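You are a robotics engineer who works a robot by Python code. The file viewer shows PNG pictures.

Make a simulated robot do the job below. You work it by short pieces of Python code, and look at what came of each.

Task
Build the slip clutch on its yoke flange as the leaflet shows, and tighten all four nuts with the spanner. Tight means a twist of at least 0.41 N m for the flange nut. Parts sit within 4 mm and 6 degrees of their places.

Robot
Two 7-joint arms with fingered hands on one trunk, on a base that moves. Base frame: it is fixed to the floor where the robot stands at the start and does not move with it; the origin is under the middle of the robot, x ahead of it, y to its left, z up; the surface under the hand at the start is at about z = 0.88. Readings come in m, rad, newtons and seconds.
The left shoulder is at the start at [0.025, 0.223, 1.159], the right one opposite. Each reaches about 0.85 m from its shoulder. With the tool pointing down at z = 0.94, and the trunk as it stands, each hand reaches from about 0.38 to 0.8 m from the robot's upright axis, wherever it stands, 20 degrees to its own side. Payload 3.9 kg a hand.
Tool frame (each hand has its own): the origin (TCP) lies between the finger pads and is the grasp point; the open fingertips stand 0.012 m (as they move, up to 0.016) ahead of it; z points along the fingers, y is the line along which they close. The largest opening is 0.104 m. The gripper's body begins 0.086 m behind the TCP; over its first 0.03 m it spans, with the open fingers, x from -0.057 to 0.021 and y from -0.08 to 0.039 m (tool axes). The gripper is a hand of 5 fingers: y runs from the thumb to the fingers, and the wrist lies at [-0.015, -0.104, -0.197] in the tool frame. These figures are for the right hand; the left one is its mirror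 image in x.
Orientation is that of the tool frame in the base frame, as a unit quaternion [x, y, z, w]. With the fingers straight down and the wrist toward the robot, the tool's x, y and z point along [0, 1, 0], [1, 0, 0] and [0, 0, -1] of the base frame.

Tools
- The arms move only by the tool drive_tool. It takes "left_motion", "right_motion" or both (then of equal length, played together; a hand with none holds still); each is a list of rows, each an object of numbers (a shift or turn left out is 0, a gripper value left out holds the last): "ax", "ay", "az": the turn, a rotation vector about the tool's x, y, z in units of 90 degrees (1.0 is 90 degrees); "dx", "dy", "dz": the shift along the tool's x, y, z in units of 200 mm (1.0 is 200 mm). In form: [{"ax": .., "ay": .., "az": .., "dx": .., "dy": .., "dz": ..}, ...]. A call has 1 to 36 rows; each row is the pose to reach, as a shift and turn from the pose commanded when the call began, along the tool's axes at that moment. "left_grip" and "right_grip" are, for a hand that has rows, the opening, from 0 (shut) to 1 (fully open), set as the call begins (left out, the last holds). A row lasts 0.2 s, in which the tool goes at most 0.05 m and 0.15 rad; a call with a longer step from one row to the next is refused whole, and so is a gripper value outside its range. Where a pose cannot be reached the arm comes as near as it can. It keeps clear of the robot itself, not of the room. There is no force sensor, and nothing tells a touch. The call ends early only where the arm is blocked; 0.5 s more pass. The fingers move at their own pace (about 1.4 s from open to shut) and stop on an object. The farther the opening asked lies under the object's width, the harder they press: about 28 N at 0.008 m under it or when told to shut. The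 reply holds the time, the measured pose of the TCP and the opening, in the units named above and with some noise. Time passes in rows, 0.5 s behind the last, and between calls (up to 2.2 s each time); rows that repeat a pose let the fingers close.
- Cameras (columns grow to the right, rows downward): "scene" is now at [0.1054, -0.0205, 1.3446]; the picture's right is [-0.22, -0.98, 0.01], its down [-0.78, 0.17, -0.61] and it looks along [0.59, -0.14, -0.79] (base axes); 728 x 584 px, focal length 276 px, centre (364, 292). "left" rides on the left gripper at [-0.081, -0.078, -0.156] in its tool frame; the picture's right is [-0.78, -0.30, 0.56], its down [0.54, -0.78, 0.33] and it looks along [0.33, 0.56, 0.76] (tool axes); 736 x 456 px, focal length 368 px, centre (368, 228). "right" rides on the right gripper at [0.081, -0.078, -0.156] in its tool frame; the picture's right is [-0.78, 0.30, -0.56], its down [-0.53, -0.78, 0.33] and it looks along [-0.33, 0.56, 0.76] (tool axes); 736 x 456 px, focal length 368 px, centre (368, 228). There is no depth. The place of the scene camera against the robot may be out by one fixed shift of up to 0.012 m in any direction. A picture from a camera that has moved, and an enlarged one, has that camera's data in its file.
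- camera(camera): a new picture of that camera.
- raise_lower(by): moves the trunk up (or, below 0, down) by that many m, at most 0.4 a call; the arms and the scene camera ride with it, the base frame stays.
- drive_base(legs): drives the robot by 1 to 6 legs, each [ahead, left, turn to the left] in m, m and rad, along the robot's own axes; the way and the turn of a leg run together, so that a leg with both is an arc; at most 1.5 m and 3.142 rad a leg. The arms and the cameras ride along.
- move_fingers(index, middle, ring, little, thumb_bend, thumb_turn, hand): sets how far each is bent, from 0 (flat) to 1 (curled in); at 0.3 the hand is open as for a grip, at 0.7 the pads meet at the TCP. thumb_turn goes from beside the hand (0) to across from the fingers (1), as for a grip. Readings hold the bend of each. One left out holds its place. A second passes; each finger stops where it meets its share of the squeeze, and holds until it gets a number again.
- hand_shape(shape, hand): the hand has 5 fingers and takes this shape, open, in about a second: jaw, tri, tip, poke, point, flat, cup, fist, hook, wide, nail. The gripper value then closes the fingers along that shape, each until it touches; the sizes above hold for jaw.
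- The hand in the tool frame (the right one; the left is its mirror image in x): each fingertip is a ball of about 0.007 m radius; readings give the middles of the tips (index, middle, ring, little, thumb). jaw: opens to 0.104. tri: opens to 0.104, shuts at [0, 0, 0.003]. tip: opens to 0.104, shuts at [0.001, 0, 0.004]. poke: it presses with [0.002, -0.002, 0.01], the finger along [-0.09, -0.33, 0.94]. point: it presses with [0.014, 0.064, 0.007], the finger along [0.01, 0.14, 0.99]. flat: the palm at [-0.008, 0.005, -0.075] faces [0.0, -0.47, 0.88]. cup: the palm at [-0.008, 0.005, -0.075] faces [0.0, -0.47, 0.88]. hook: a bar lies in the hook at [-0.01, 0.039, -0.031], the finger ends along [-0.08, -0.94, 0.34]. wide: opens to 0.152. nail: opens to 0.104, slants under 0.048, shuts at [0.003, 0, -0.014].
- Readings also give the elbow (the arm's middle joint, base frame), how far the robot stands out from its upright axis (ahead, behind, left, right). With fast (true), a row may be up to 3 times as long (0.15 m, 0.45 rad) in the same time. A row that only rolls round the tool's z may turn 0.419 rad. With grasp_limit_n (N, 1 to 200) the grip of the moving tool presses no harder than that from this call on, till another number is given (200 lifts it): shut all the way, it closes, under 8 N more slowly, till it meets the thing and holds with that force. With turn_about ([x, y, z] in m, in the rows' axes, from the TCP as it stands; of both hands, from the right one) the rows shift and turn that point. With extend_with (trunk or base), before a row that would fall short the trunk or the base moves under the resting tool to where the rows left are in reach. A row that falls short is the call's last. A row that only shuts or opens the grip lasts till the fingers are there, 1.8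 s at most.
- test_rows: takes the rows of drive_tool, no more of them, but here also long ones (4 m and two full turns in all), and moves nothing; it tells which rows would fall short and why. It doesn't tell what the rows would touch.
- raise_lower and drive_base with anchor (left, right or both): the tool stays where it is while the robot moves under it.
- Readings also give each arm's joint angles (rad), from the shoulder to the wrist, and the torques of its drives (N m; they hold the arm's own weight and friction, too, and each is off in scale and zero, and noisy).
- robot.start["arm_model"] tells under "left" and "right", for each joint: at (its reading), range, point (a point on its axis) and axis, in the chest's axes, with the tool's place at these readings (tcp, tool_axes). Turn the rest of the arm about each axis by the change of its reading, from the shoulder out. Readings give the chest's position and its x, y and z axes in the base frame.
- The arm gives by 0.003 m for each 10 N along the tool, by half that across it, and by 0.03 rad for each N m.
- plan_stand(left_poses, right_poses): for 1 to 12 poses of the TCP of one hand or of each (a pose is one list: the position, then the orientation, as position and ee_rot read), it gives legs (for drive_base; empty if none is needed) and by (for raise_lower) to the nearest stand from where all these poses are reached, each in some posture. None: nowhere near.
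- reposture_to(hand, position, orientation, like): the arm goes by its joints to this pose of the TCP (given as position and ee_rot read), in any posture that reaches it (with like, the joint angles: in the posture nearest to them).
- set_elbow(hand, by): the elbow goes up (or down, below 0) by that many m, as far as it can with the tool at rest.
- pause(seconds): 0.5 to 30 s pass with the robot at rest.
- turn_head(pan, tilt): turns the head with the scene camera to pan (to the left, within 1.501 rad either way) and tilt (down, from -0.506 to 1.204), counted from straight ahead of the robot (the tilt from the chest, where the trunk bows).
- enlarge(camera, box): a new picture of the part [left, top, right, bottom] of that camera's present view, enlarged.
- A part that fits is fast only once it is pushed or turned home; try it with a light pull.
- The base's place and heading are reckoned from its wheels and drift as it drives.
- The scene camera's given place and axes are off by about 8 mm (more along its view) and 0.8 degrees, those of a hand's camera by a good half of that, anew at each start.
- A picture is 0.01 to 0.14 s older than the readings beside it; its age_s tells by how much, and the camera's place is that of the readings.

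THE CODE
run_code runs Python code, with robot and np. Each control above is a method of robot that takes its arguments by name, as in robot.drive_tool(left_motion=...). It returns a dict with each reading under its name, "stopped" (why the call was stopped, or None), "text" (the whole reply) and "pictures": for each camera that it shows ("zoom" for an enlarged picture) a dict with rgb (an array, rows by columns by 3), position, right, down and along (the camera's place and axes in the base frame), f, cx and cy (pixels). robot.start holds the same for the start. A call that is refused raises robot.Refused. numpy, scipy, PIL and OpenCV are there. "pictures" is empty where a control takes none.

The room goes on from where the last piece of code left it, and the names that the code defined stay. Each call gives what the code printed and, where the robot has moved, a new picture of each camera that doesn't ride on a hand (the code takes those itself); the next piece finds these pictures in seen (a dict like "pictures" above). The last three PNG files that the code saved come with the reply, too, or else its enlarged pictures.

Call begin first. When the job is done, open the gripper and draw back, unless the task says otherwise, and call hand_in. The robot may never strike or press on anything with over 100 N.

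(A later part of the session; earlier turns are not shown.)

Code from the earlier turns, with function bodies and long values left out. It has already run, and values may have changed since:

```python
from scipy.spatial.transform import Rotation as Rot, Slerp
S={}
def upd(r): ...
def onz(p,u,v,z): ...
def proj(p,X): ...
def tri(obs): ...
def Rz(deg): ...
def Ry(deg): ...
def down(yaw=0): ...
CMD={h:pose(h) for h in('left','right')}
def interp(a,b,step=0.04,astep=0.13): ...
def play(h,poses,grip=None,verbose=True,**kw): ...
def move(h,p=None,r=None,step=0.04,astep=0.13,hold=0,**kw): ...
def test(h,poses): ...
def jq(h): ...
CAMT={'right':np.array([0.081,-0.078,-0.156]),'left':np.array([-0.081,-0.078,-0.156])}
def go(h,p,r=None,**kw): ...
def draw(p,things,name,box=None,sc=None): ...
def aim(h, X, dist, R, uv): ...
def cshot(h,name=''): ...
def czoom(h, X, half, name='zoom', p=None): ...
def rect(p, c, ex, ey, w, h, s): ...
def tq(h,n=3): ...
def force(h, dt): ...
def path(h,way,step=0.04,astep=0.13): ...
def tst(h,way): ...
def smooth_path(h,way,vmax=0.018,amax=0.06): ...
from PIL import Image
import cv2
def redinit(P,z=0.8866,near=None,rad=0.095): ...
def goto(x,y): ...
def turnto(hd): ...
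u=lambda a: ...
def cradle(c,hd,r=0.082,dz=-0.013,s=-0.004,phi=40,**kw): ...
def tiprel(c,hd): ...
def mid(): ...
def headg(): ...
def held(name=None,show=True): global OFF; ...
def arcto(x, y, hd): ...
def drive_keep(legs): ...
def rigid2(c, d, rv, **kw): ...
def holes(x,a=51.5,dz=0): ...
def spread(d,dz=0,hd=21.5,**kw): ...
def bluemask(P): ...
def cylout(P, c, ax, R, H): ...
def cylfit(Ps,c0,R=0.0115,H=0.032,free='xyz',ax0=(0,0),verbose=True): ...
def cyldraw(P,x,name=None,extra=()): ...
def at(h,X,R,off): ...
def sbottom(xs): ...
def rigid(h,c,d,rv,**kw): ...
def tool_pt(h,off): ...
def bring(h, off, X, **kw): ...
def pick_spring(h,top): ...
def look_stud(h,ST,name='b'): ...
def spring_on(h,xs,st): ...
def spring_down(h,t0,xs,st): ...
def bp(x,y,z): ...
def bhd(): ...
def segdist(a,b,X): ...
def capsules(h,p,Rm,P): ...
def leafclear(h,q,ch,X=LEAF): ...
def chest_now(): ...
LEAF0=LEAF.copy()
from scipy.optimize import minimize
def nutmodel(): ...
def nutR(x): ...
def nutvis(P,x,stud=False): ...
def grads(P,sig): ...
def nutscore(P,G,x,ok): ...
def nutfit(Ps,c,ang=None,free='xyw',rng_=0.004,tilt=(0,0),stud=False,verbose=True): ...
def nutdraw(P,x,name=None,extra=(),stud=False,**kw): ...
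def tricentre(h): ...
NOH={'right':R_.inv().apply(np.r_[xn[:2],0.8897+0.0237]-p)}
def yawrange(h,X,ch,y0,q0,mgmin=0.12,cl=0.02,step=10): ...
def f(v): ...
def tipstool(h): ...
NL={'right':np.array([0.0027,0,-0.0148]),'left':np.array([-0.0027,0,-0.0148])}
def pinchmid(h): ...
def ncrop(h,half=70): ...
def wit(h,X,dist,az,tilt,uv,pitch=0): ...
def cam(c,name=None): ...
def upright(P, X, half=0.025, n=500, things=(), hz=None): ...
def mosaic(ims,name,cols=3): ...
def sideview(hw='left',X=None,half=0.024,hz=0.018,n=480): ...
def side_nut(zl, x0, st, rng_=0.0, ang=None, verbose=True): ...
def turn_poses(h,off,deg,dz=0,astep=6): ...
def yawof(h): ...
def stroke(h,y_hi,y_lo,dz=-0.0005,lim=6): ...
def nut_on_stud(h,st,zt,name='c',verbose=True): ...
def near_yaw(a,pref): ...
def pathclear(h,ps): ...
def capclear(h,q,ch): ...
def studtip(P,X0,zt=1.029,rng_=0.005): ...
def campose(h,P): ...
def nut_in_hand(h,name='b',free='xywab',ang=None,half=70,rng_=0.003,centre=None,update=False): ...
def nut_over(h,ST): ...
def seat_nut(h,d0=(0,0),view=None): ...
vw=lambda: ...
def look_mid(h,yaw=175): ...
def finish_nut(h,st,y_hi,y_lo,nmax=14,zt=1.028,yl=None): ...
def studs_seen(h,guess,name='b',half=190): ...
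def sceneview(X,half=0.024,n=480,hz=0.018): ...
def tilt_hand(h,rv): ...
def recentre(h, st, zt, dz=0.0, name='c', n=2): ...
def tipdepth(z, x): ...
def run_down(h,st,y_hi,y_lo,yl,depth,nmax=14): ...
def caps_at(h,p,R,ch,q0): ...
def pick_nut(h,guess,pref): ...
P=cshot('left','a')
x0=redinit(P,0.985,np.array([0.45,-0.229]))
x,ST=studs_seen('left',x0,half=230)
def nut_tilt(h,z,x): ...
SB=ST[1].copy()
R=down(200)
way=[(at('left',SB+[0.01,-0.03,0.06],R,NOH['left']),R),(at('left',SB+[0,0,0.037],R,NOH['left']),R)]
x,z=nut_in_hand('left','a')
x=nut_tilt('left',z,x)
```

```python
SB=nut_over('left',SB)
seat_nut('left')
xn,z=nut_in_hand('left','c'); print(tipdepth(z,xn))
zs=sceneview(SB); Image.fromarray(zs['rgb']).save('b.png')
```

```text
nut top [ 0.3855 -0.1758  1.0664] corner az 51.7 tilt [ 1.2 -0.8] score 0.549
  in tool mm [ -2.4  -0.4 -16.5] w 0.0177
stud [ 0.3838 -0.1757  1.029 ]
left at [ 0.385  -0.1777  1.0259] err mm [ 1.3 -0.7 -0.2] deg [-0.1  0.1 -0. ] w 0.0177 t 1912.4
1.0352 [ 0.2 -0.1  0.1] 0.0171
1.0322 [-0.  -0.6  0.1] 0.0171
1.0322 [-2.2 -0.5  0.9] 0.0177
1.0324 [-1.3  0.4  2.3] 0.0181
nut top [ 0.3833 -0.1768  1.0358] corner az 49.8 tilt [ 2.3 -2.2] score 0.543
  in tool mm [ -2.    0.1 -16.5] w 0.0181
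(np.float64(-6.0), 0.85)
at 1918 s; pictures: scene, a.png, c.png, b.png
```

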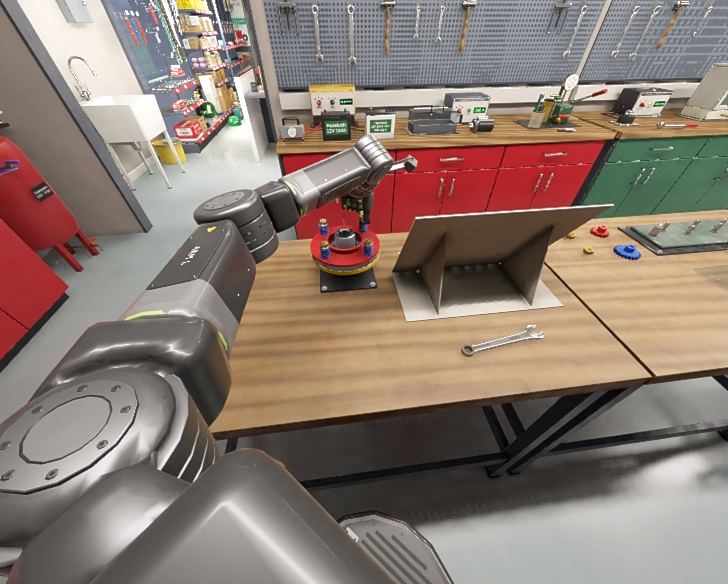

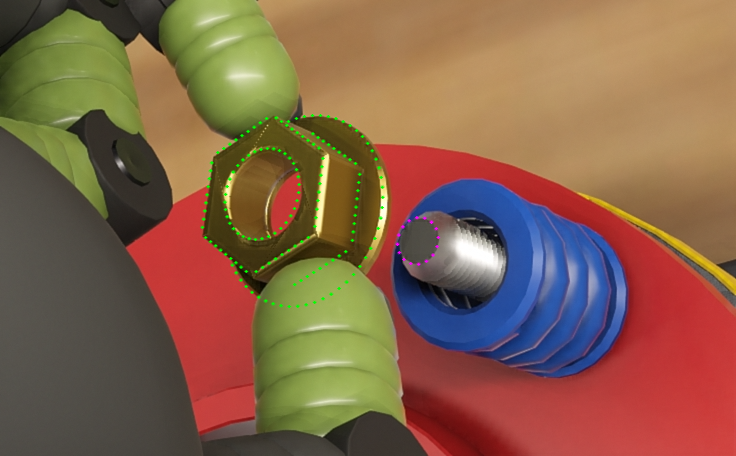

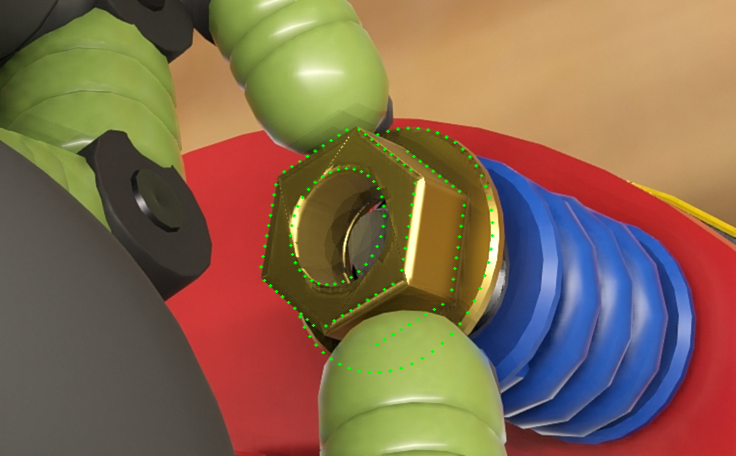

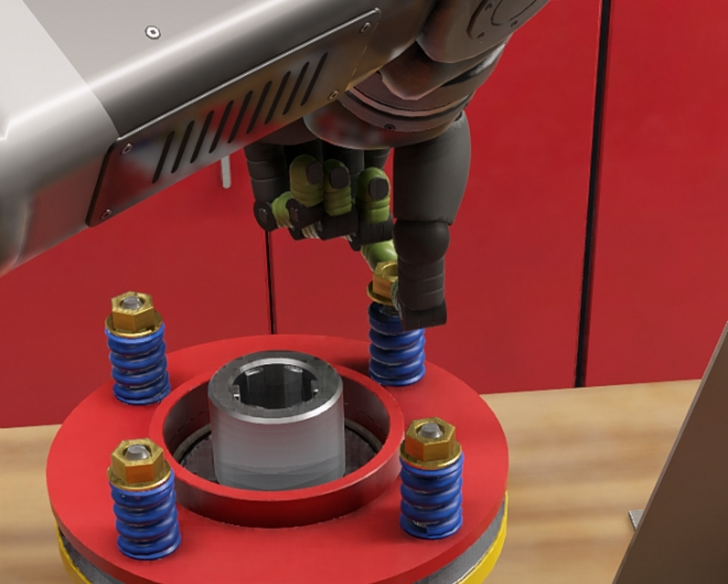

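```python
play('left',turn_poses('left',NOH['left'],-68,-0.0002,4))
move('left',grip=0.36,verbose=False); look_mid('left',165)
x=recentre('left',SB,1.0343)
xn,z=nut_on_stud('left',SB,1.0343); d0,s=tipdepth(z,xn); print(d0,s)
print(test('left',turn_poses('left',NOH['left'],60,0,8)).split('\n')[0],test('left',turn_poses('left',NOH['left'],-35,0,8)).split('\n')[0])
dep=run_down('left',SB,225,130,165,-5.6,nmax=4)
```

```text
left at [ 0.3809 -0.1772  1.017 ] err mm [-0.3 -1.2  0.4] deg [ 0.1 -0.1  0.1] w 0.018 t 1922.2
recentre mm [[0.3, 0.1, 1.0], [0.4, 0.2, 1.1]] az 53.1
nut top [ 0.384  -0.1775  1.0343] corner az 54.1 tilt [0. 0.] score 0.63
-6.0 0.83
every row is in reach every row is in reach
1 (0.0177, 0.0174) expected -4.8 seen -4.9 0.83 az 50.8
3 (0.0167, 0.0165) expected -4.1 seen -4.1 0.83 az 48.5
at 1972 s; pictures: scene, c.png
```

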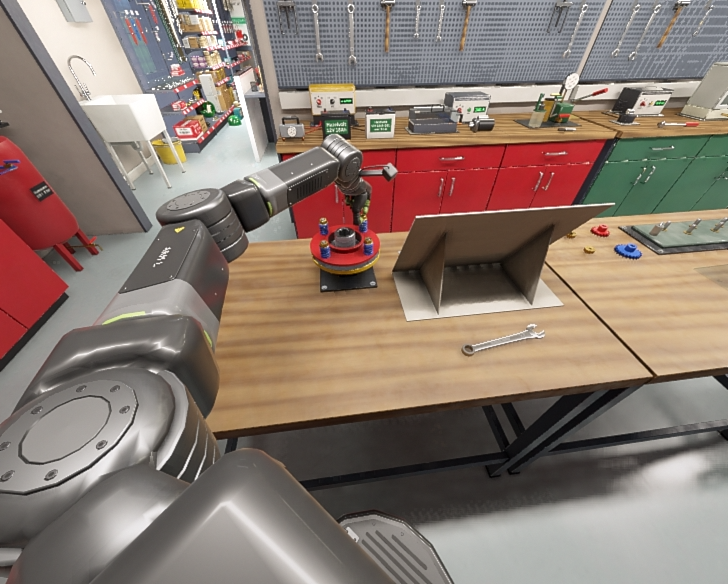

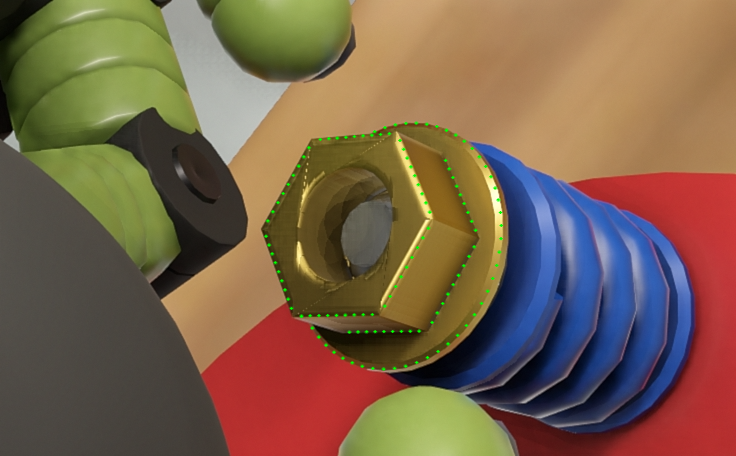

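```python
dep=run_down('left',SB,225,130,165,dep,nmax=14); print(dep)
if dep is not None and dep>-0.8:
    x=recentre('left',SB,1.029-dep/1000,dz=0.0015)
    for i in range(4): print(stroke('left',225,130,dz=-0.0003))
    xn=finish_nut('left',SB,190,142,nmax=9,yl=175)
zs=sceneview(SB); Image.fromarray(zs['rgb']).save('b.png')
```

```text
1 (0.0185, 0.018) expected -3.4 seen -3.5 0.81 az 3.2
3 (0.0172, 0.0171) expected -2.7 seen -2.7 0.8 az 2.9
5 (0.0171, 0.0169) expected -1.9 seen -1.9 0.8 az 59.3
7 (0.0166, 0.0163) expected -1.2 seen -1.1 0.77 az 58.2
8 (0.0171, 0.017) expected -0.8 seen -0.8 0.78 az 32.5
9 (0.0154, 0.016) expected -0.4 seen -0.3 0.79 az 0.6
-0.35124511718750007
recentre mm [[-1.8, 0.4, 0.9], [-1.7, 0.6, 0.8]] az 0.9
(0.0132, 0.0113)
(0.014, 0.0115)
(0.0138, 0.0127)
(0.0138, 0.0126)
0 (0.0126, 0.0122) 56.3 None
1 (0.0129, 0.0131) 6.1 50.1
2 (0.0137, 0.0124) 50.6 15.6
3 (0.0126, 0.0141) 19.1 31.5
4 (0.014, 0.013) 13.0 6.1
5 (0.0133, 0.0126) 8.1 4.9
6 (0.0141, 0.0124) 6.0 2.0
7 (0.0151, 0.0148) 6.7 -0.7
at 2188 s; pictures: scene, c.png, b.png
```

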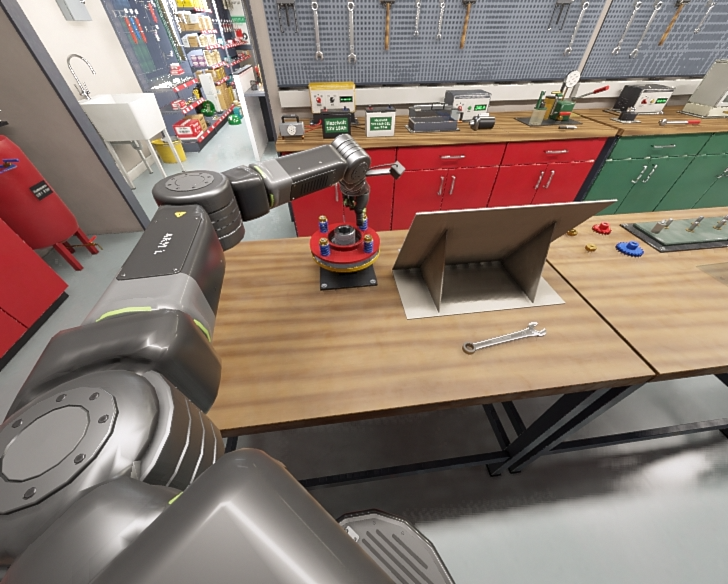

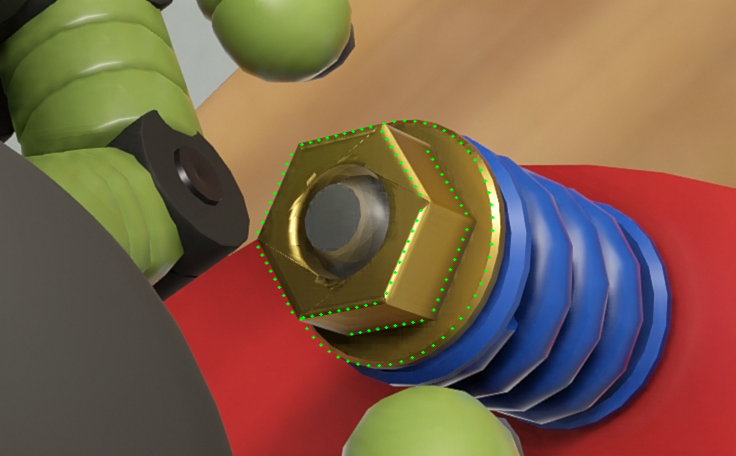

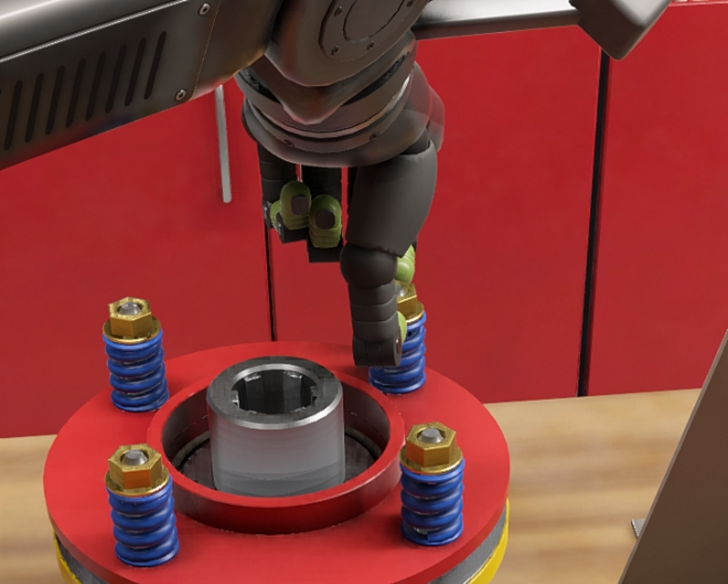

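```python
way=[(CMD['left'][0]+[0,0,0.07],CMD['left'][1]),([0.50,-0.30,1.12],down(170)),([0.66,-0.28,1.12],down(165))]
print(pathclear('left',path('left',way,0.04))); play('left',path('left',way,0.035))
zs=sceneview(np.array([0.447,-0.223,1.0])); Image.fromarray(zs['rgb']).save('b.png')
turnto(186.5)
go('left',bp(0.42,0.25,1.14),down(bhd()))
goto(1.225,0.15)
upd(robot.turn_head(pan=0,tilt=0.87))
zs=robot.enlarge(camera='scene',box=[295,225,435,337])['pictures']['zoom']; Image.fromarray(zs['rgb']).save('a.png')
```

```text
[0.118 0.136 0.126 0.125 0.133 0.148 0.169 0.168 0.172 0.181 0.172 0.166]
left at [ 0.6621 -0.2824  1.1199] err mm [ 2.1 -2.4 -0.1] deg [ 0.2 -0.   0.5] w 0.0355 t 2191.2
drive None [1.182, -0.1538, -3.026] 2193.5
left at [ 0.7913 -0.4498  1.1375] err mm [-2.3  0.8 -2.5] deg [ 0.1 -0.1 -0.1] w 0.0355 t 2195.6
drive None [1.227, 0.156, -3.031] 2198.2
at 2200 s; pictures: scene, b.png, a.png
```

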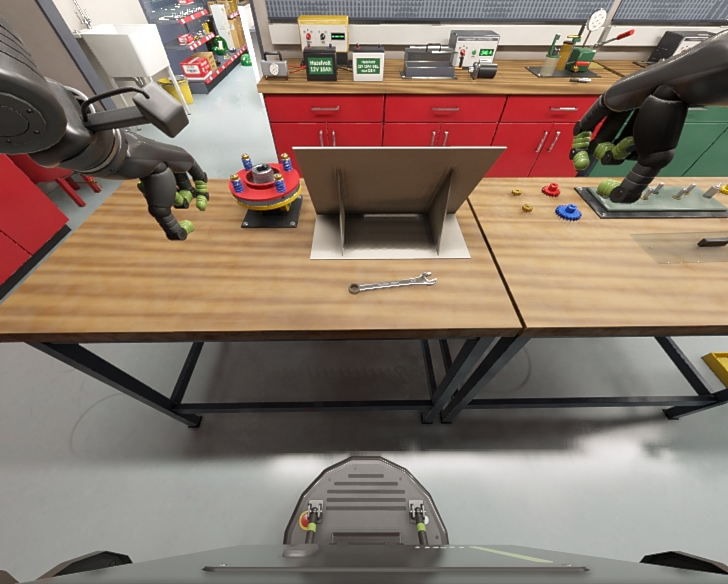

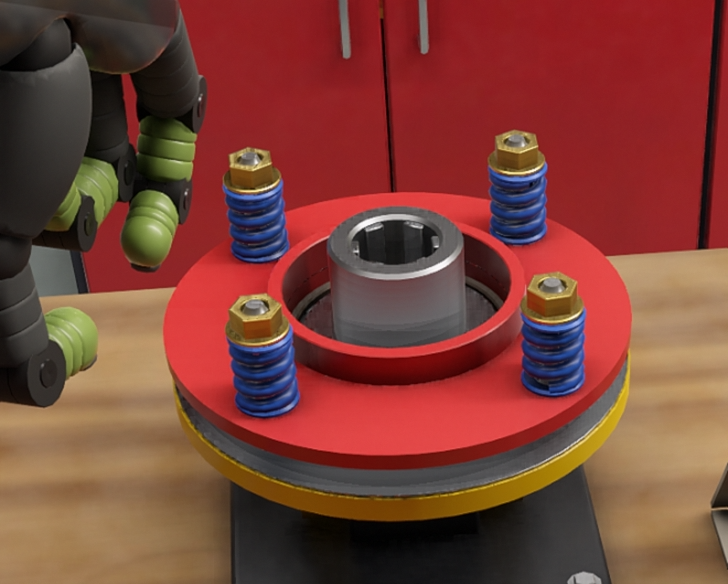

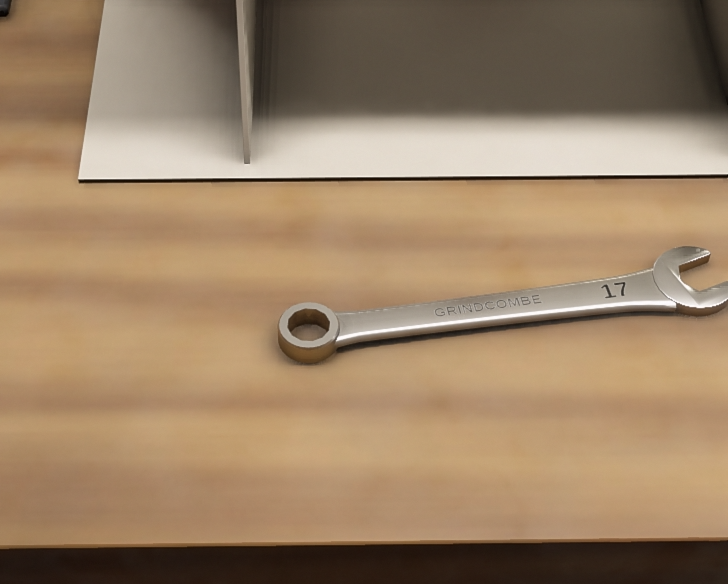

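```python
RING=np.array([0.7243,0.060,0.890]); JAW=np.array([0.671,0.241,0.886]); SM=(RING+JAW)/2
go('right',[0.70,0.245,1.03],down(190))
Pa=cshot('right',''); Za=[czoom('right',X,half,'',Pa) for X,half in ((RING,61),(JAW,75),(SM,190))]
p,R_=aim('right',SM,0.30,Rz(196)*Ry(-45)*down(0),(250,200)); cam_=p+R_.apply(CAMT['right']); print(p,cam_)
print(pathclear('right',interp(CMD['right'],(p,R_)))); tst('right',[(p,R_)])
mosaic([z_['rgb'] for z_ in Za],'a',2)
```

```text
right at [0.6972 0.2443 1.0304] err mm [-2.8 -0.7  0.4] deg [-0.1 -0.1 -0.3] w 0.0362 t 2202.1
[0.7974 0.2517 0.9116] [0.9788 0.2194 0.9667]
[0.124 0.147 0.171 0.195 0.22  0.246 0.272]
right 4 every row is in reach
at 2202 s; pictures: scene, a.png
```

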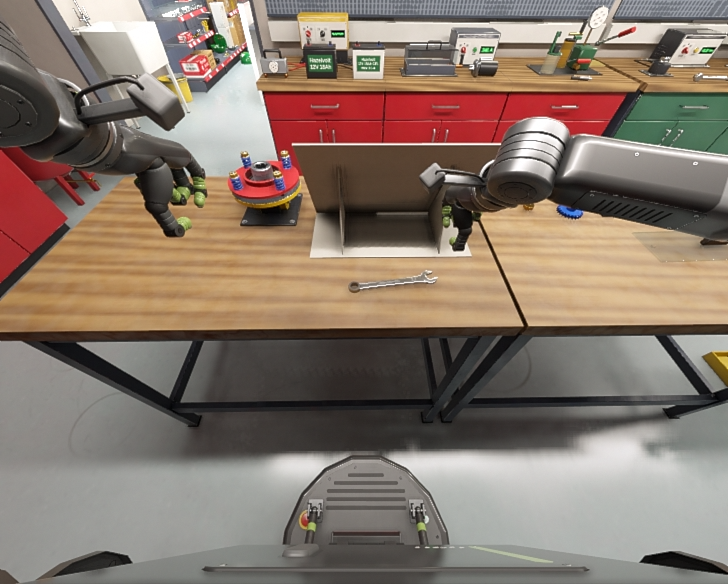

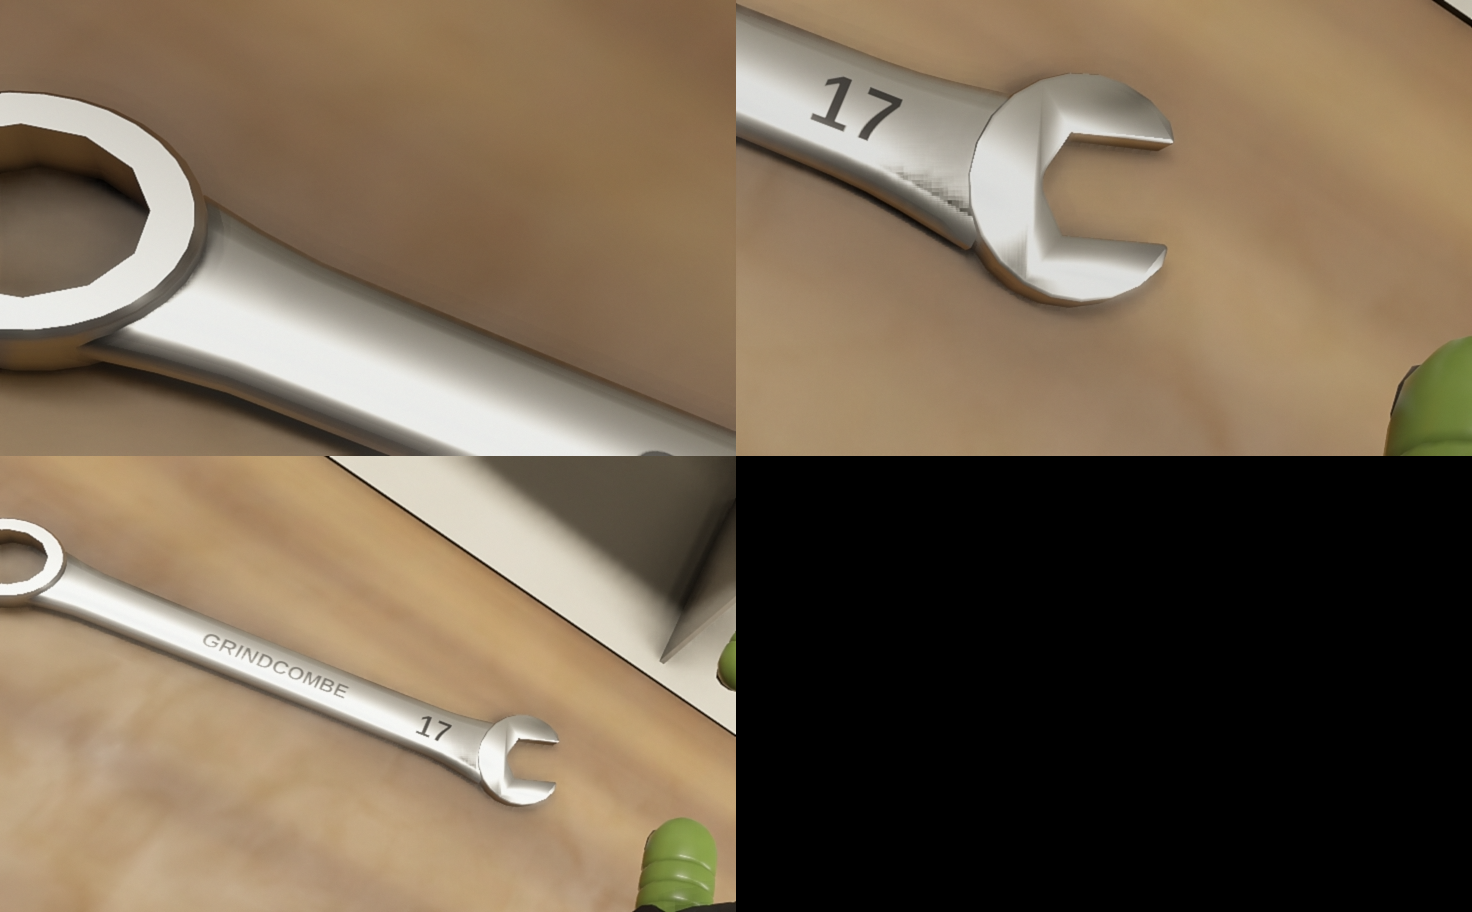

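```python
p2=p+[0.02,-0.02,0.05]
go('right',p2,R_)
Pb=cshot('right','b'); Zb=[czoom('right',X,half,'',Pb) for X,half in ((RING,61),(JAW,61),(SM,61),(SM,150))]
mosaic([z_['rgb'] for z_ in Zb],'a',2); print(Pb['position'])
```

```text
right at [0.8151 0.231  0.9626] err mm [-2.3 -0.7  1. ] deg [ 0.1 -0.1 -0.2] w 0.0362 t 2204.1
[0.9862 0.2005 1.0223]
at 2204 s; pictures: scene, b.png, a.png
```

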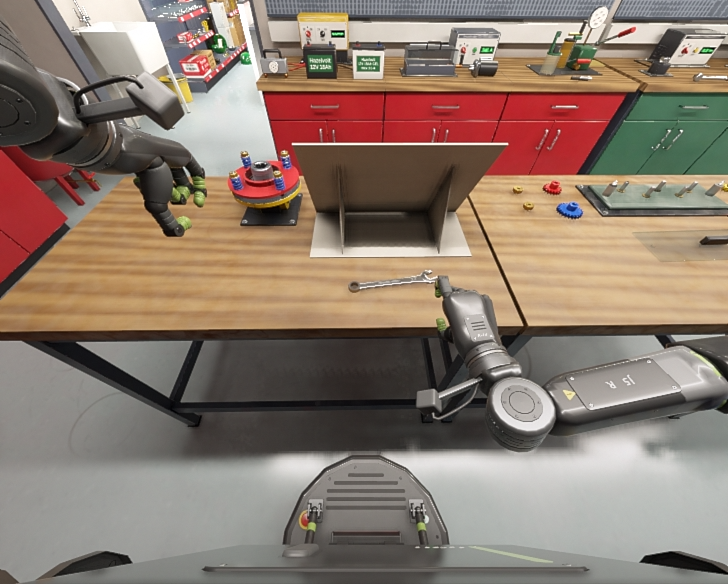

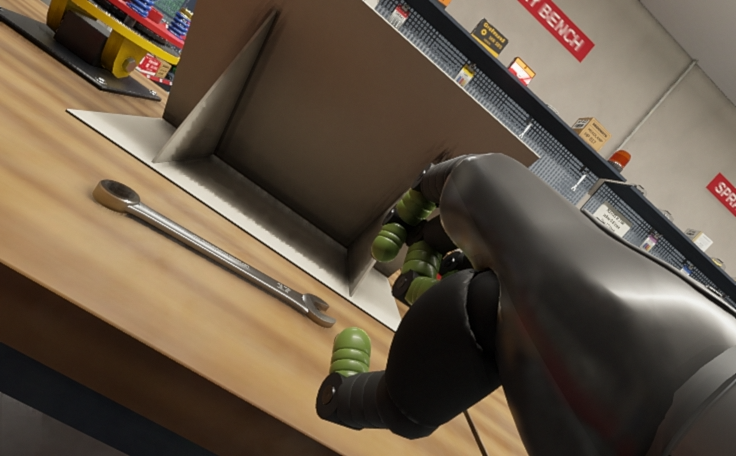

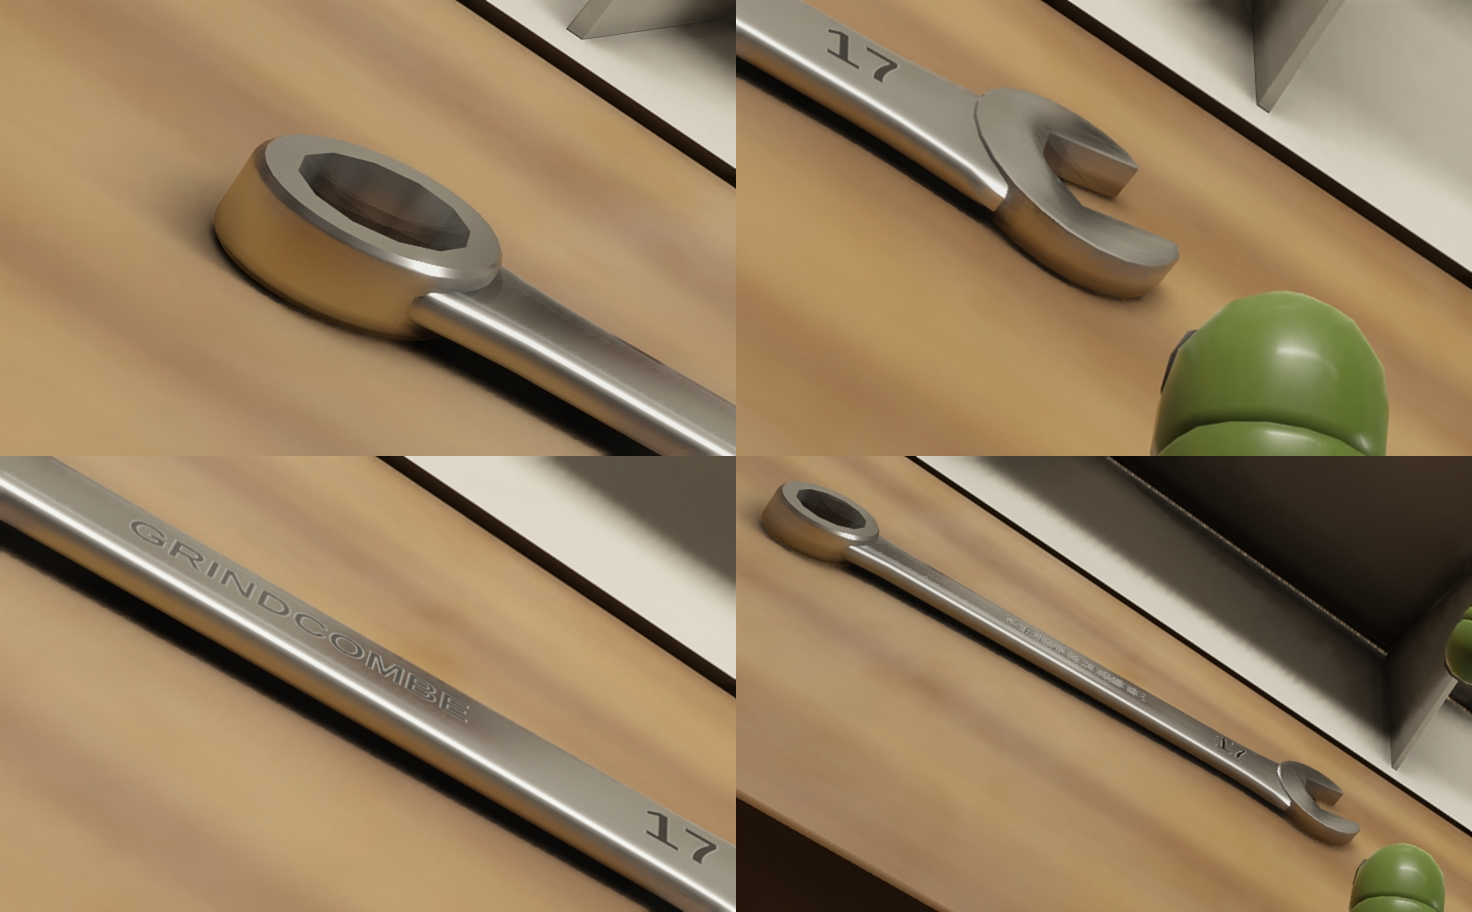

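```python
zj=Za[1]; zb=Zb[1]
pts={'tipA':((437,141),(401,166)),'rootA':((335,133),(314,131)),'tipB':((431,246),(441,243))}
for k,(a,b) in pts.items(): print(k,tri([(zj,*a),(zb,*b)]))
zt=0.8868
J={k:onz(zj,*v,zt) for k,v in dict(tipA=(437,141),rootA=(335,133),tipB=(431,246),rootB=(324,236),throat=(306,180),back=(234,180),outA=(345,73),outB=(335,298)).items()}
for k,v in J.items(): print(k,v.round(4))
dA=J['tipA']-J['rootA']; dB=J['tipB']-J['rootB']; print('az',np.degrees(np.arctan2(dA[1],dA[0])),np.degrees(np.arctan2(dB[1],dB[0])),'len',np.linalg.norm(dA),np.linalg.norm(dB))
n_=np.cross([0,0,1],dA+dB); n_/=np.linalg.norm(n_); print('gap',(J['tipA']-J['tipB'])@n_,(J['rootA']-J['rootB'])@n_)
# thickness at the jaw tip and at the ring
T=onz(zb,401,166,zt); hs=np.linspace(0,0.014,141); print('jaw thick',hs[np.argmin([np.linalg.norm(proj(zb,T-[0,0,h_])-(380,198)) for h_ in hs])])
zr=Zb[0]; ring=np.array([onz(zr,*v,0.891) for v in [(304,156),(334,153),(375,161),(417,182),(452,208),(470,233),(467,247),(440,251),(396,242),(349,220),(313,193),(299,171)]]); c=ring.mean(0); print('ring',c,np.linalg.norm(ring-c,axis=1).round(4))
T=onz(zr,256,152,0.890); print('ring thick',hs[np.argmin([np.linalg.norm(proj(zr,T-[0,0,h_])-(216,215)) for h_ in hs])], np.linalg.norm(T[:2]-c[:2]))
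zm=Za[2]
for a,b in [((100,112),(86,158)),((270,172),(255,222)),((430,244),(410,291))]:
    A_,B_=onz(zm,*a,0.886),onz(zm,*b,0.884); print((A_+B_)/2,np.linalg.norm((A_-B_)[:2]@u(16.5)[:2]))
Q=upright(Pa,SM,0.12,1000,hz=0.05) if False else None
```

```text
tipA (array([0.6533, 0.2411, 0.8897]), [array([0.1, 0.1]), array([-0.1, -0.1])])
rootA (array([0.6638, 0.226 , 0.8901]), [array([0.1, 0.1]), array([-0.1, -0. ])])
tipB (array([0.6686, 0.2511, 0.8897]), [array([1.1, 0.9]), array([-1.4, -0.7])])
tipA [0.652  0.2416 0.8868]
rootA [0.6625 0.2265 0.8868]
tipB [0.6675 0.2515 0.8868]
rootB [0.6775 0.2355 0.8868]
throat [0.672  0.2274 0.8868]
back [0.6793 0.218  0.8868]
outA [0.653  0.2215 0.8868]
outB [0.6844 0.2431 0.8868]
az 124.51330362618378 121.94362486838972 len 0.0184258175997173 0.018903225641921456
gap 0.01832754753031236 0.01749066286961161
jaw thick 0.006500000000000001
ring [0.7174 0.0566 0.891 ] [0.0099 0.0099 0.0106 0.01   0.0097 0.0099 0.0101 0.01   0.0102 0.01
 0.0098 0.0097]
ring thick 0.009600000000000001 0.013983140108278462
[0.7149 0.0799 0.885 ] 0.015886798979542035
[0.6976 0.131  0.885 ] 0.018992604027442274
[0.6825 0.1911 0.885 ] 0.020255673357932085
at 2204 s; pictures: none, as the robot has not moved
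```

```python
go('right',CMD['right'][0]+[0.0,0.05,0.12]); go('right',bp(0.38,-0.30,1.22),down(bhd()))
GP=np.array([0.7174,0.0566,0.885])+0.095*u(106.3); print(GP)
R=down(196.3)
way=[(at('left',GP+[0.02,0,0.10],R,NL['left']),R),(at('left',GP+[0,0,0.045],R,NL['left']),R)]
print(pathclear('left',path('left',way,0.05))); play('left',path('left',way,0.035),grip=0.30)
Pl=cshot('left','c'); zj=czoom('left',JAW,90,'',Pl); zh=czoom('left',(GP+JAW)/2,200,'b',Pl)
ex,ey=u(106.3),u(16.3); c0=np.array([0.668,0.232,0.8868])
im=rect(zj,c0,ex,ey,0.07,0.05,14000); Image.fromarray(im).save('a.png')
```

```text
NOT OK: right hand would fall short: row 1, 2, 3, 4 (row 1: joint 4 at its end (1 is at the shoulder); short by 0.015 m and 0.0 rad; the last pose is in reach with the trunk moved by -0.25 m; with extend_with the robot looks for a place from which the rows are in reach)
NOT OK: right hand would fall short: row 1, 2, 3, 4, 5, 6, 7, 8 (row 1: joint 4 at its end (1 is at the shoulder); short by 0.026 m and 0.07 rad; another posture of the arm reaches the last pose; with extend_with the robot looks for a place from which the rows are in reach)
[0.6907 0.1478 0.885 ]
[0.157 0.14  0.132 0.129 0.129 0.129 0.13  0.131 0.136 0.141]
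left at [0.6905 0.1445 0.9152] err mm [-1.  -0.7  0. ] deg [-0.2 -0.  -0.2] w 0.0304 t 2207.8
at 2208 s; pictures: scene, c.png, b.png, a.png
```

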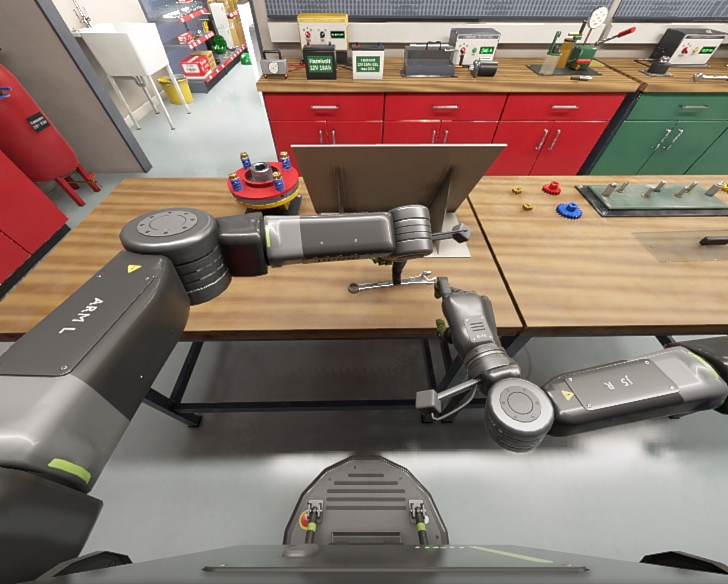

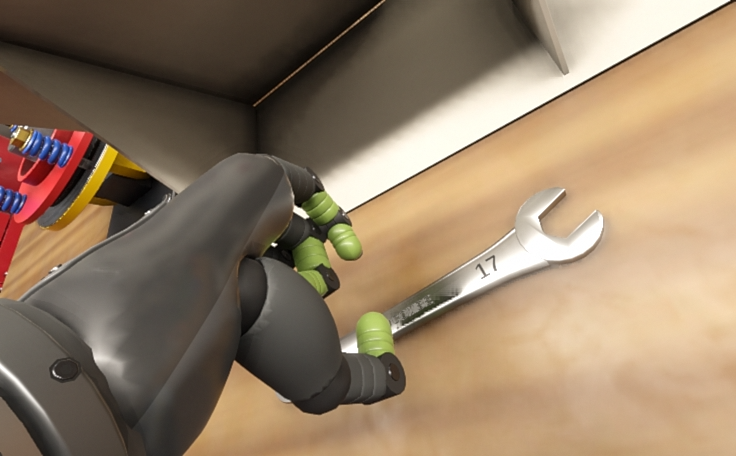

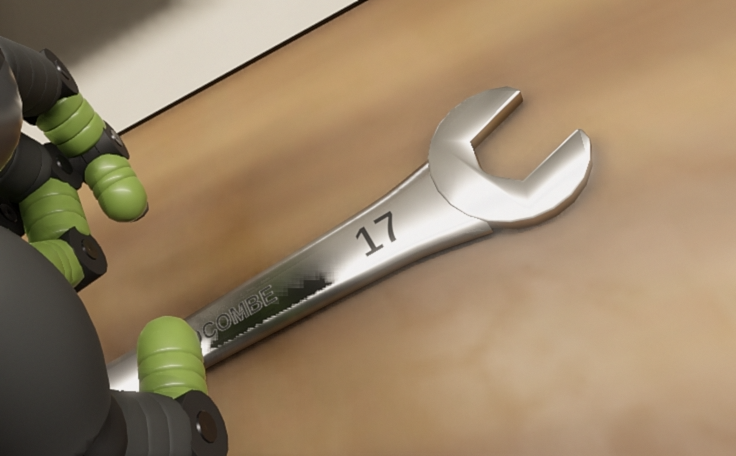

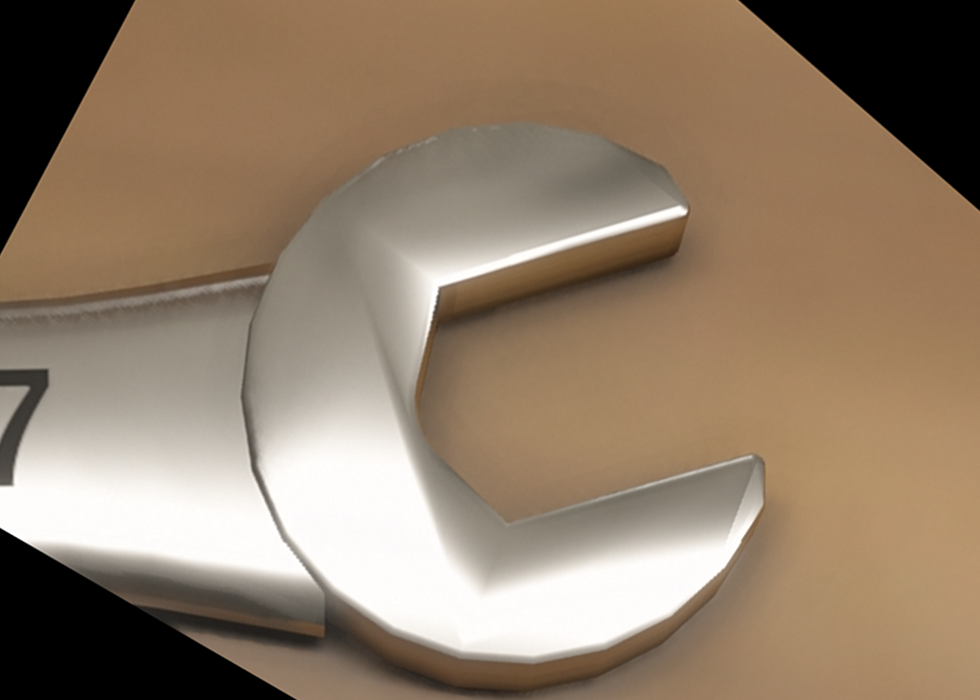

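```python
way=[([0.78,0.42,1.03],down(188)),(bp(0.40,-0.32,1.2),down(bhd()))]
if tst('right',way): play('right',path('right',way,0.03,0.1))
def jawmodel():
    pts=[];tg=[]
    def seg(a,b,n):
        a,b=np.array(a)/1000,np.array(b)/1000
        for s in np.linspace(0.06,0.94,n): pts.append(np.r_[a+(b-a)*s,0]); tg.append(np.r_[(b-a)/np.linalg.norm(b-a),0])
    for sg in (1,-1):
        seg((-7.5,8.75*sg),(10.8,9.05*sg),22); seg((-7.5,8.75*sg),(-11.3,1.9*sg),8)
        for a in np.radians(np.arange(40,181,5))*sg: pts.append(np.array([-0.0046+0.019*np.cos(a),0.019*np.sin(a),0])); tg.append(np.array([-np.sin(a),np.cos(a),0]))
    return np.array(pts),np.array(tg)
JP,JT=jawmodel()
def jawR(x): return Rot.from_rotvec([x[4],x[5],0])*Rot.from_rotvec([0,0,x[3]])
def edgescore(P,G,X,T,k=12):
    U=proj(P,X); t=proj(P,X+0.0005*T)-U; t/=np.linalg.norm(t,axis=1)[:,None]
    mx=(U[:,0]-0.5).astype(np.float32)[None]; my=(U[:,1]-0.5).astype(np.float32)[None]
    g=np.linalg.norm(cv2.remap(G[0],mx,my,1)[0]*(-t[:,1:2])+cv2.remap(G[1],mx,my,1)[0]*t[:,0:1],axis=1); return np.mean(g/(g+k))
def jawfit(P,x,free='xyw',rng_=0.004,arng=6,verbose=True):
    x=np.array(x,float); pxmm=np.linalg.norm(proj(P,x[:3]+0.001*np.array(P['right']))-proj(P,x[:3]))
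    sc_=lambda G,y: edgescore(P,G,y[:3]+jawR(y).apply(JP),jawR(y).apply(JT))
    if rng_:
        G=grads(P,0.45*pxmm); best=(0,x)
        for a in np.arange(-arng,arng+0.1,3):
            for dx in np.arange(-rng_,rng_+1e-9,0.0007):
                for dy in np.arange(-rng_,rng_+1e-9,0.0007):
                    y=x+[dx,dy,0,np.radians(a),0,0]; s=sc_(G,y)
                    if s>best[0]: best=(s,y)
        x=best[1]
    fi=['xyzwab'.index(k) for k in free]; sc=np.array([3e-4,3e-4,5e-4,0.02,0.03,0.03])[fi]
    for sg in (0.35,0.15):
        G=grads(P,max(1,sg*pxmm))
        def f(v):
            y=x.copy(); y[fi]+=v*sc; return -sc_(G,y)
        s=minimize(f,np.zeros(len(fi)),method='Nelder-Mead',options=dict(initial_simplex=np.vstack([np.zeros(len(fi)),np.eye(len(fi))]),xatol=0.02,fatol=1e-5)); x[fi]+=s.x*sc
    if verbose: print('jaw',x[:3].round(4),'az',np.degrees(x[3]).round(1),'tilt',np.degrees(x[4:]).round(1),'score',round(-s.fun,3))
    return x
def jawpts(x): return x[:3]+jawR(x).apply(JP)
Pl=cshot('left',''); zj=czoom('left',JAW,90,'',Pl); zh=czoom('left',(GP+JAW)/2,200,'',Pl)
j0=c0+(575/14000-0.035)*ex+(376/14000-0.025)*ey
xj=jawfit(zj,np.r_[j0,np.radians(122.5),0,0]); draw(zj,[jawpts(xj)],'a')
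cH=np.r_[xj[:2]-0.055*ex[:2],0.8845]; im=rect(zh,cH,ex,ey,0.16,0.06,6000); cv2.line(im,(0,180),(960,180),(255,0,255),1); Image.fromarray(im).save('b.png')
```

```text
right 7 right hand would fall short: row 1, 2, 3, 4, 5, 6, 7 (row 1: joint 4 at its end (1 is at the shoulder); short by 0.03 m and 0.122 rad; another posture of the arm reaches the last pose; with extend_with the robot looks for a place from which the rows are in reach)
jaw [0.6679 0.2384 0.8868] az 122.5 tilt [0. 0.] score 0.588
at 2208 s; pictures: scene, a.png, b.png
```

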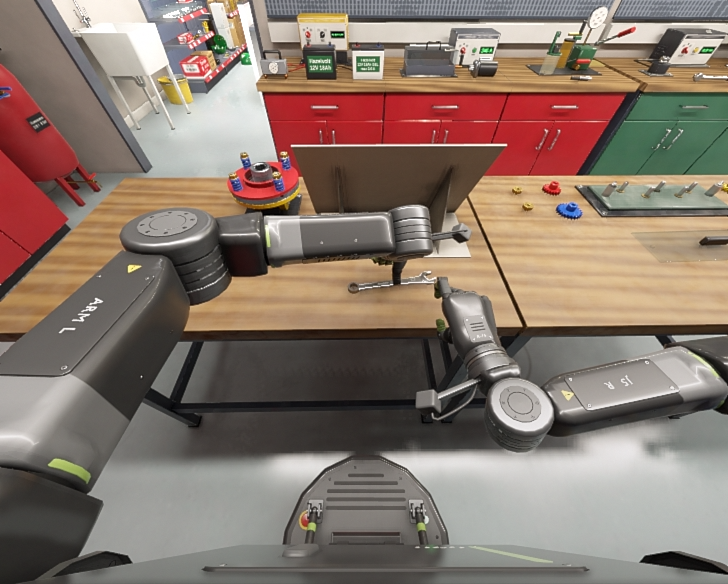

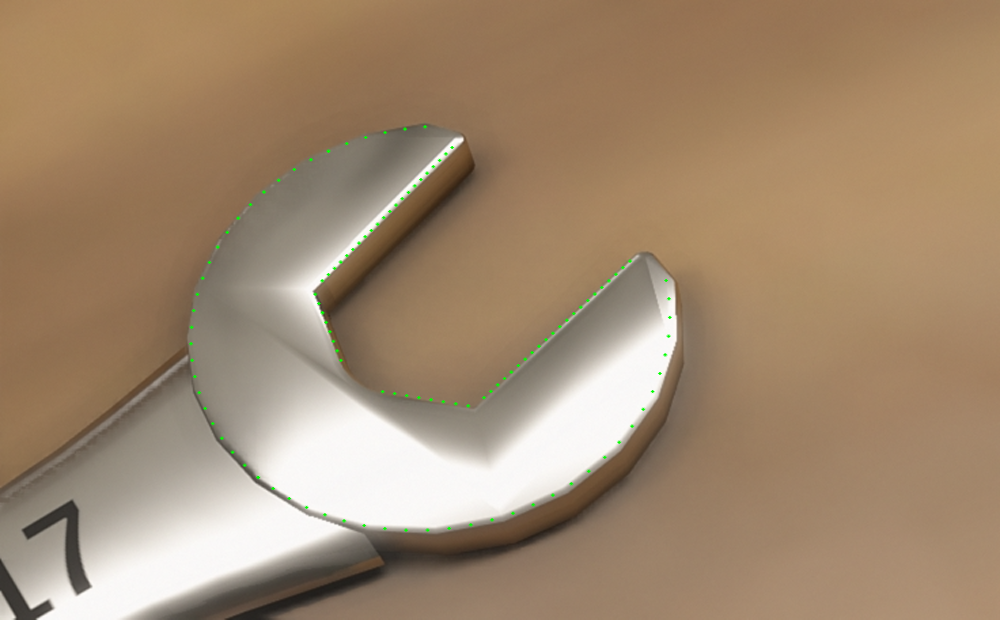

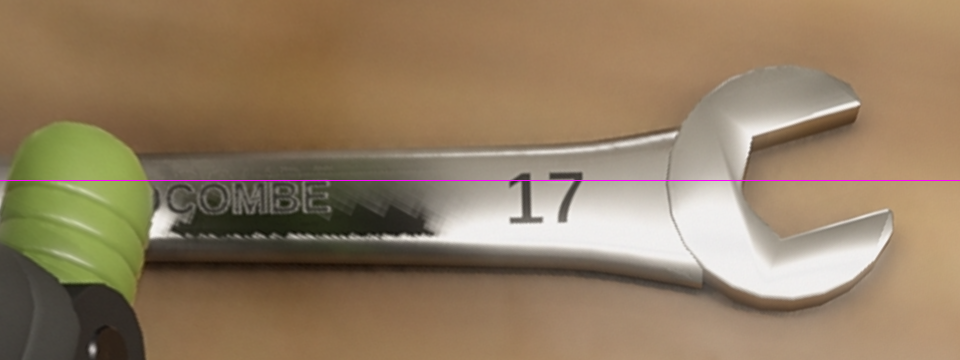

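```python
GP=np.r_[(xj[:3]-0.092*ex+0.0045*ey)[:2],0.885]; print(GP)
SP0=dict(jaw=xj.copy(),GP=GP.copy(),base=list(S['robot x, y, heading']))
move('left',CMD['left'][0]+[0.04,-0.16,0.08])
way=[([0.73,0.27,1.04],down(190)),([0.76,0.43,1.15],down(188)),(bp(0.40,-0.30,1.22),down(bhd()))]
print(pathclear('right',path('right',way,0.04)))
if tst('right',way): play('right',path('right',way,0.03,0.1))
go('left',at('left',GP+[0,0,0.03],R,NL['left']),R)
Pl=cshot('left','c')
```

```text
[0.6981 0.1513 0.885 ]
left at [ 0.7311 -0.0157  0.9968] err mm [-0.4 -0.9  1.6] deg [ 0.1 -0.1 -0.2] w 0.0304 t 2209.8
[0.241 0.22  0.2   0.18  0.161 0.143 0.125 0.123 0.126 0.132 0.142 0.158
 0.173 0.191 0.211]
right 10 every row is in reach
right at [0.7934 0.4103 1.2198] err mm [-2.9  0.3 -0.2] deg [ 0.1 -0.1 -0.2] w 0.0362 t 2214.5
left at [0.6995 0.1495 0.8998] err mm [ 0.7  0.8 -0.4] deg [-0.1 -0.1 -0. ] w 0.0304 t 2216.0
at 2216 s; pictures: scene, c.png
```

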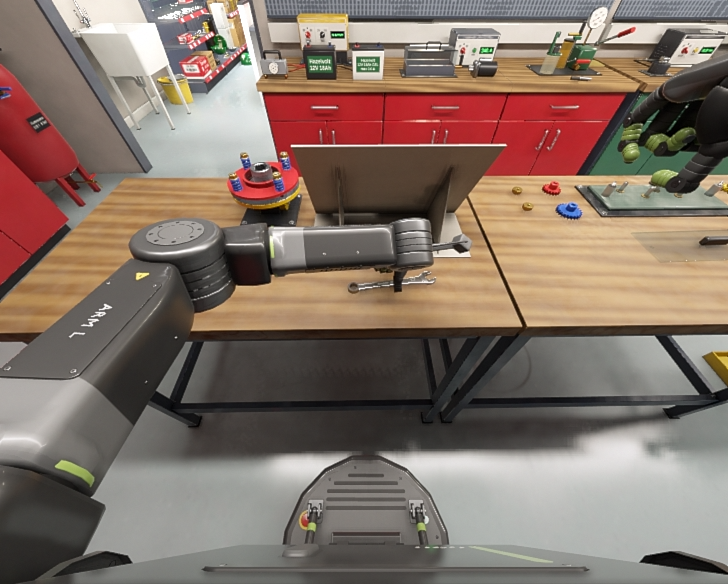

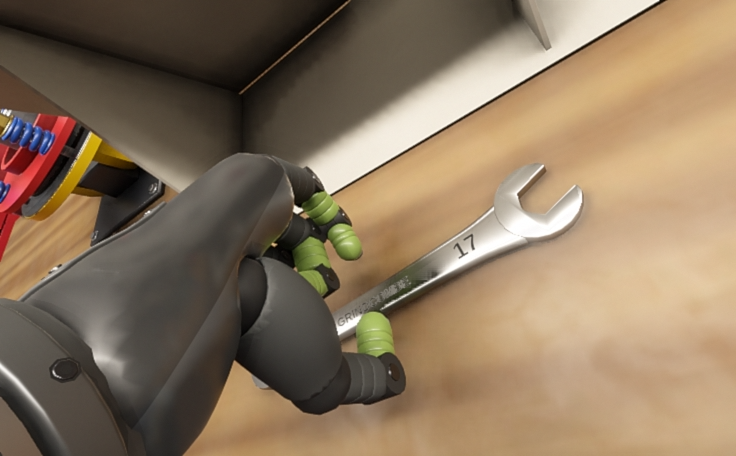

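```python
h='left'
move(h,CMD[h][0]+np.r_[GP[:2],0.896]-pinchmid(h),step=0.006)
ds=[]
for i in range(2):
    upd(robot.pause(seconds=0.5)); z=czoom(h,xj[:3],100,''); xj=jawfit(z,xj,rng_=0.003,arng=0); p,R_=campose(h,z); ds.append(xj[:3]-0.092*ex+0.0045*ey-p-R_.apply(NL[h]))
print((np.array(ds)*1000).round(1)); d=np.mean(ds,0); d[2]=0.891-pinchmid(h)[2]
t0=tq(h,3)
for i in range(9):
    move(h,CMD[h][0]+d,verbose=False); d=np.array([0,0,-0.001])
    F=force(h,tq(h,2)-t0); print(' ',pinchmid(h)[2].round(4),F.round(1))
    if F[2]>2.0: break
z=czoom(h,pinchmid(h),90,'a')
move(h,grip=0.0,grasp_limit_n=8,hold=2); print((tipstool(h)[[0,4]]*1000).round(1))
z=czoom(h,pinchmid(h),90,''); ims=[z['rgb']]
move(h,CMD[h][0]+[0,0,0.012],step=0.004); print(force(h,tq(h,2)-t0).round(1),(tipstool(h)[[0,4]]*1000).round(1))
z=czoom(h,pinchmid(h),90,''); ims.append(z['rgb']); mosaic(ims,'c',2)
zs=robot.enlarge(camera='scene',box=[330,235,450,331])['pictures']['zoom']; Image.fromarray(zs['rgb']).save('b.png')
```

```text
left at [0.6978 0.1494 0.8839] err mm [-0.3  0.8  1.4] deg [-0.2 -0.  -0.2] w 0.0304 t 2217.4
jaw [0.6669 0.2386 0.8868] az 122.8 tilt [0. 0.] score 0.589
jaw [0.6669 0.2384 0.8868] az 122.0 tilt [0. 0.] score 0.586
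[[ -0.7   0.2 -11. ]
 [ -0.8   0.1 -10.8]]
  0.8899 [ 0.4 -0.1  0.3]
  0.89 [ 0.  -0.1  0.1]
  0.8883 [ 0.4 -0.3  0.1]
  0.8892 [-0.1 -0.3  1.5]
  0.889 [-0.7  0.2  2.3]
left at [0.6972 0.1489 0.8729] err mm [-0.2  0.1  1.1] deg [-0.2 -0.  -0. ] w 0.0149 t 2225.4
[[ -2.9  13.1 -13.8]
 [ -2.4 -16.  -15.1]]
left at [0.6973 0.1497 0.8835] err mm [-0.1  0.9 -0.3] deg [-0.2 -0.  -0.2] w 0.0109 t 2226.5
[ 0.3 -0.  -1. ] [[ -4.   11.8 -13.3]
 [ -3.  -15.  -14.6]]
at 2227 s; pictures: scene, a.png, c.png, b.png
```

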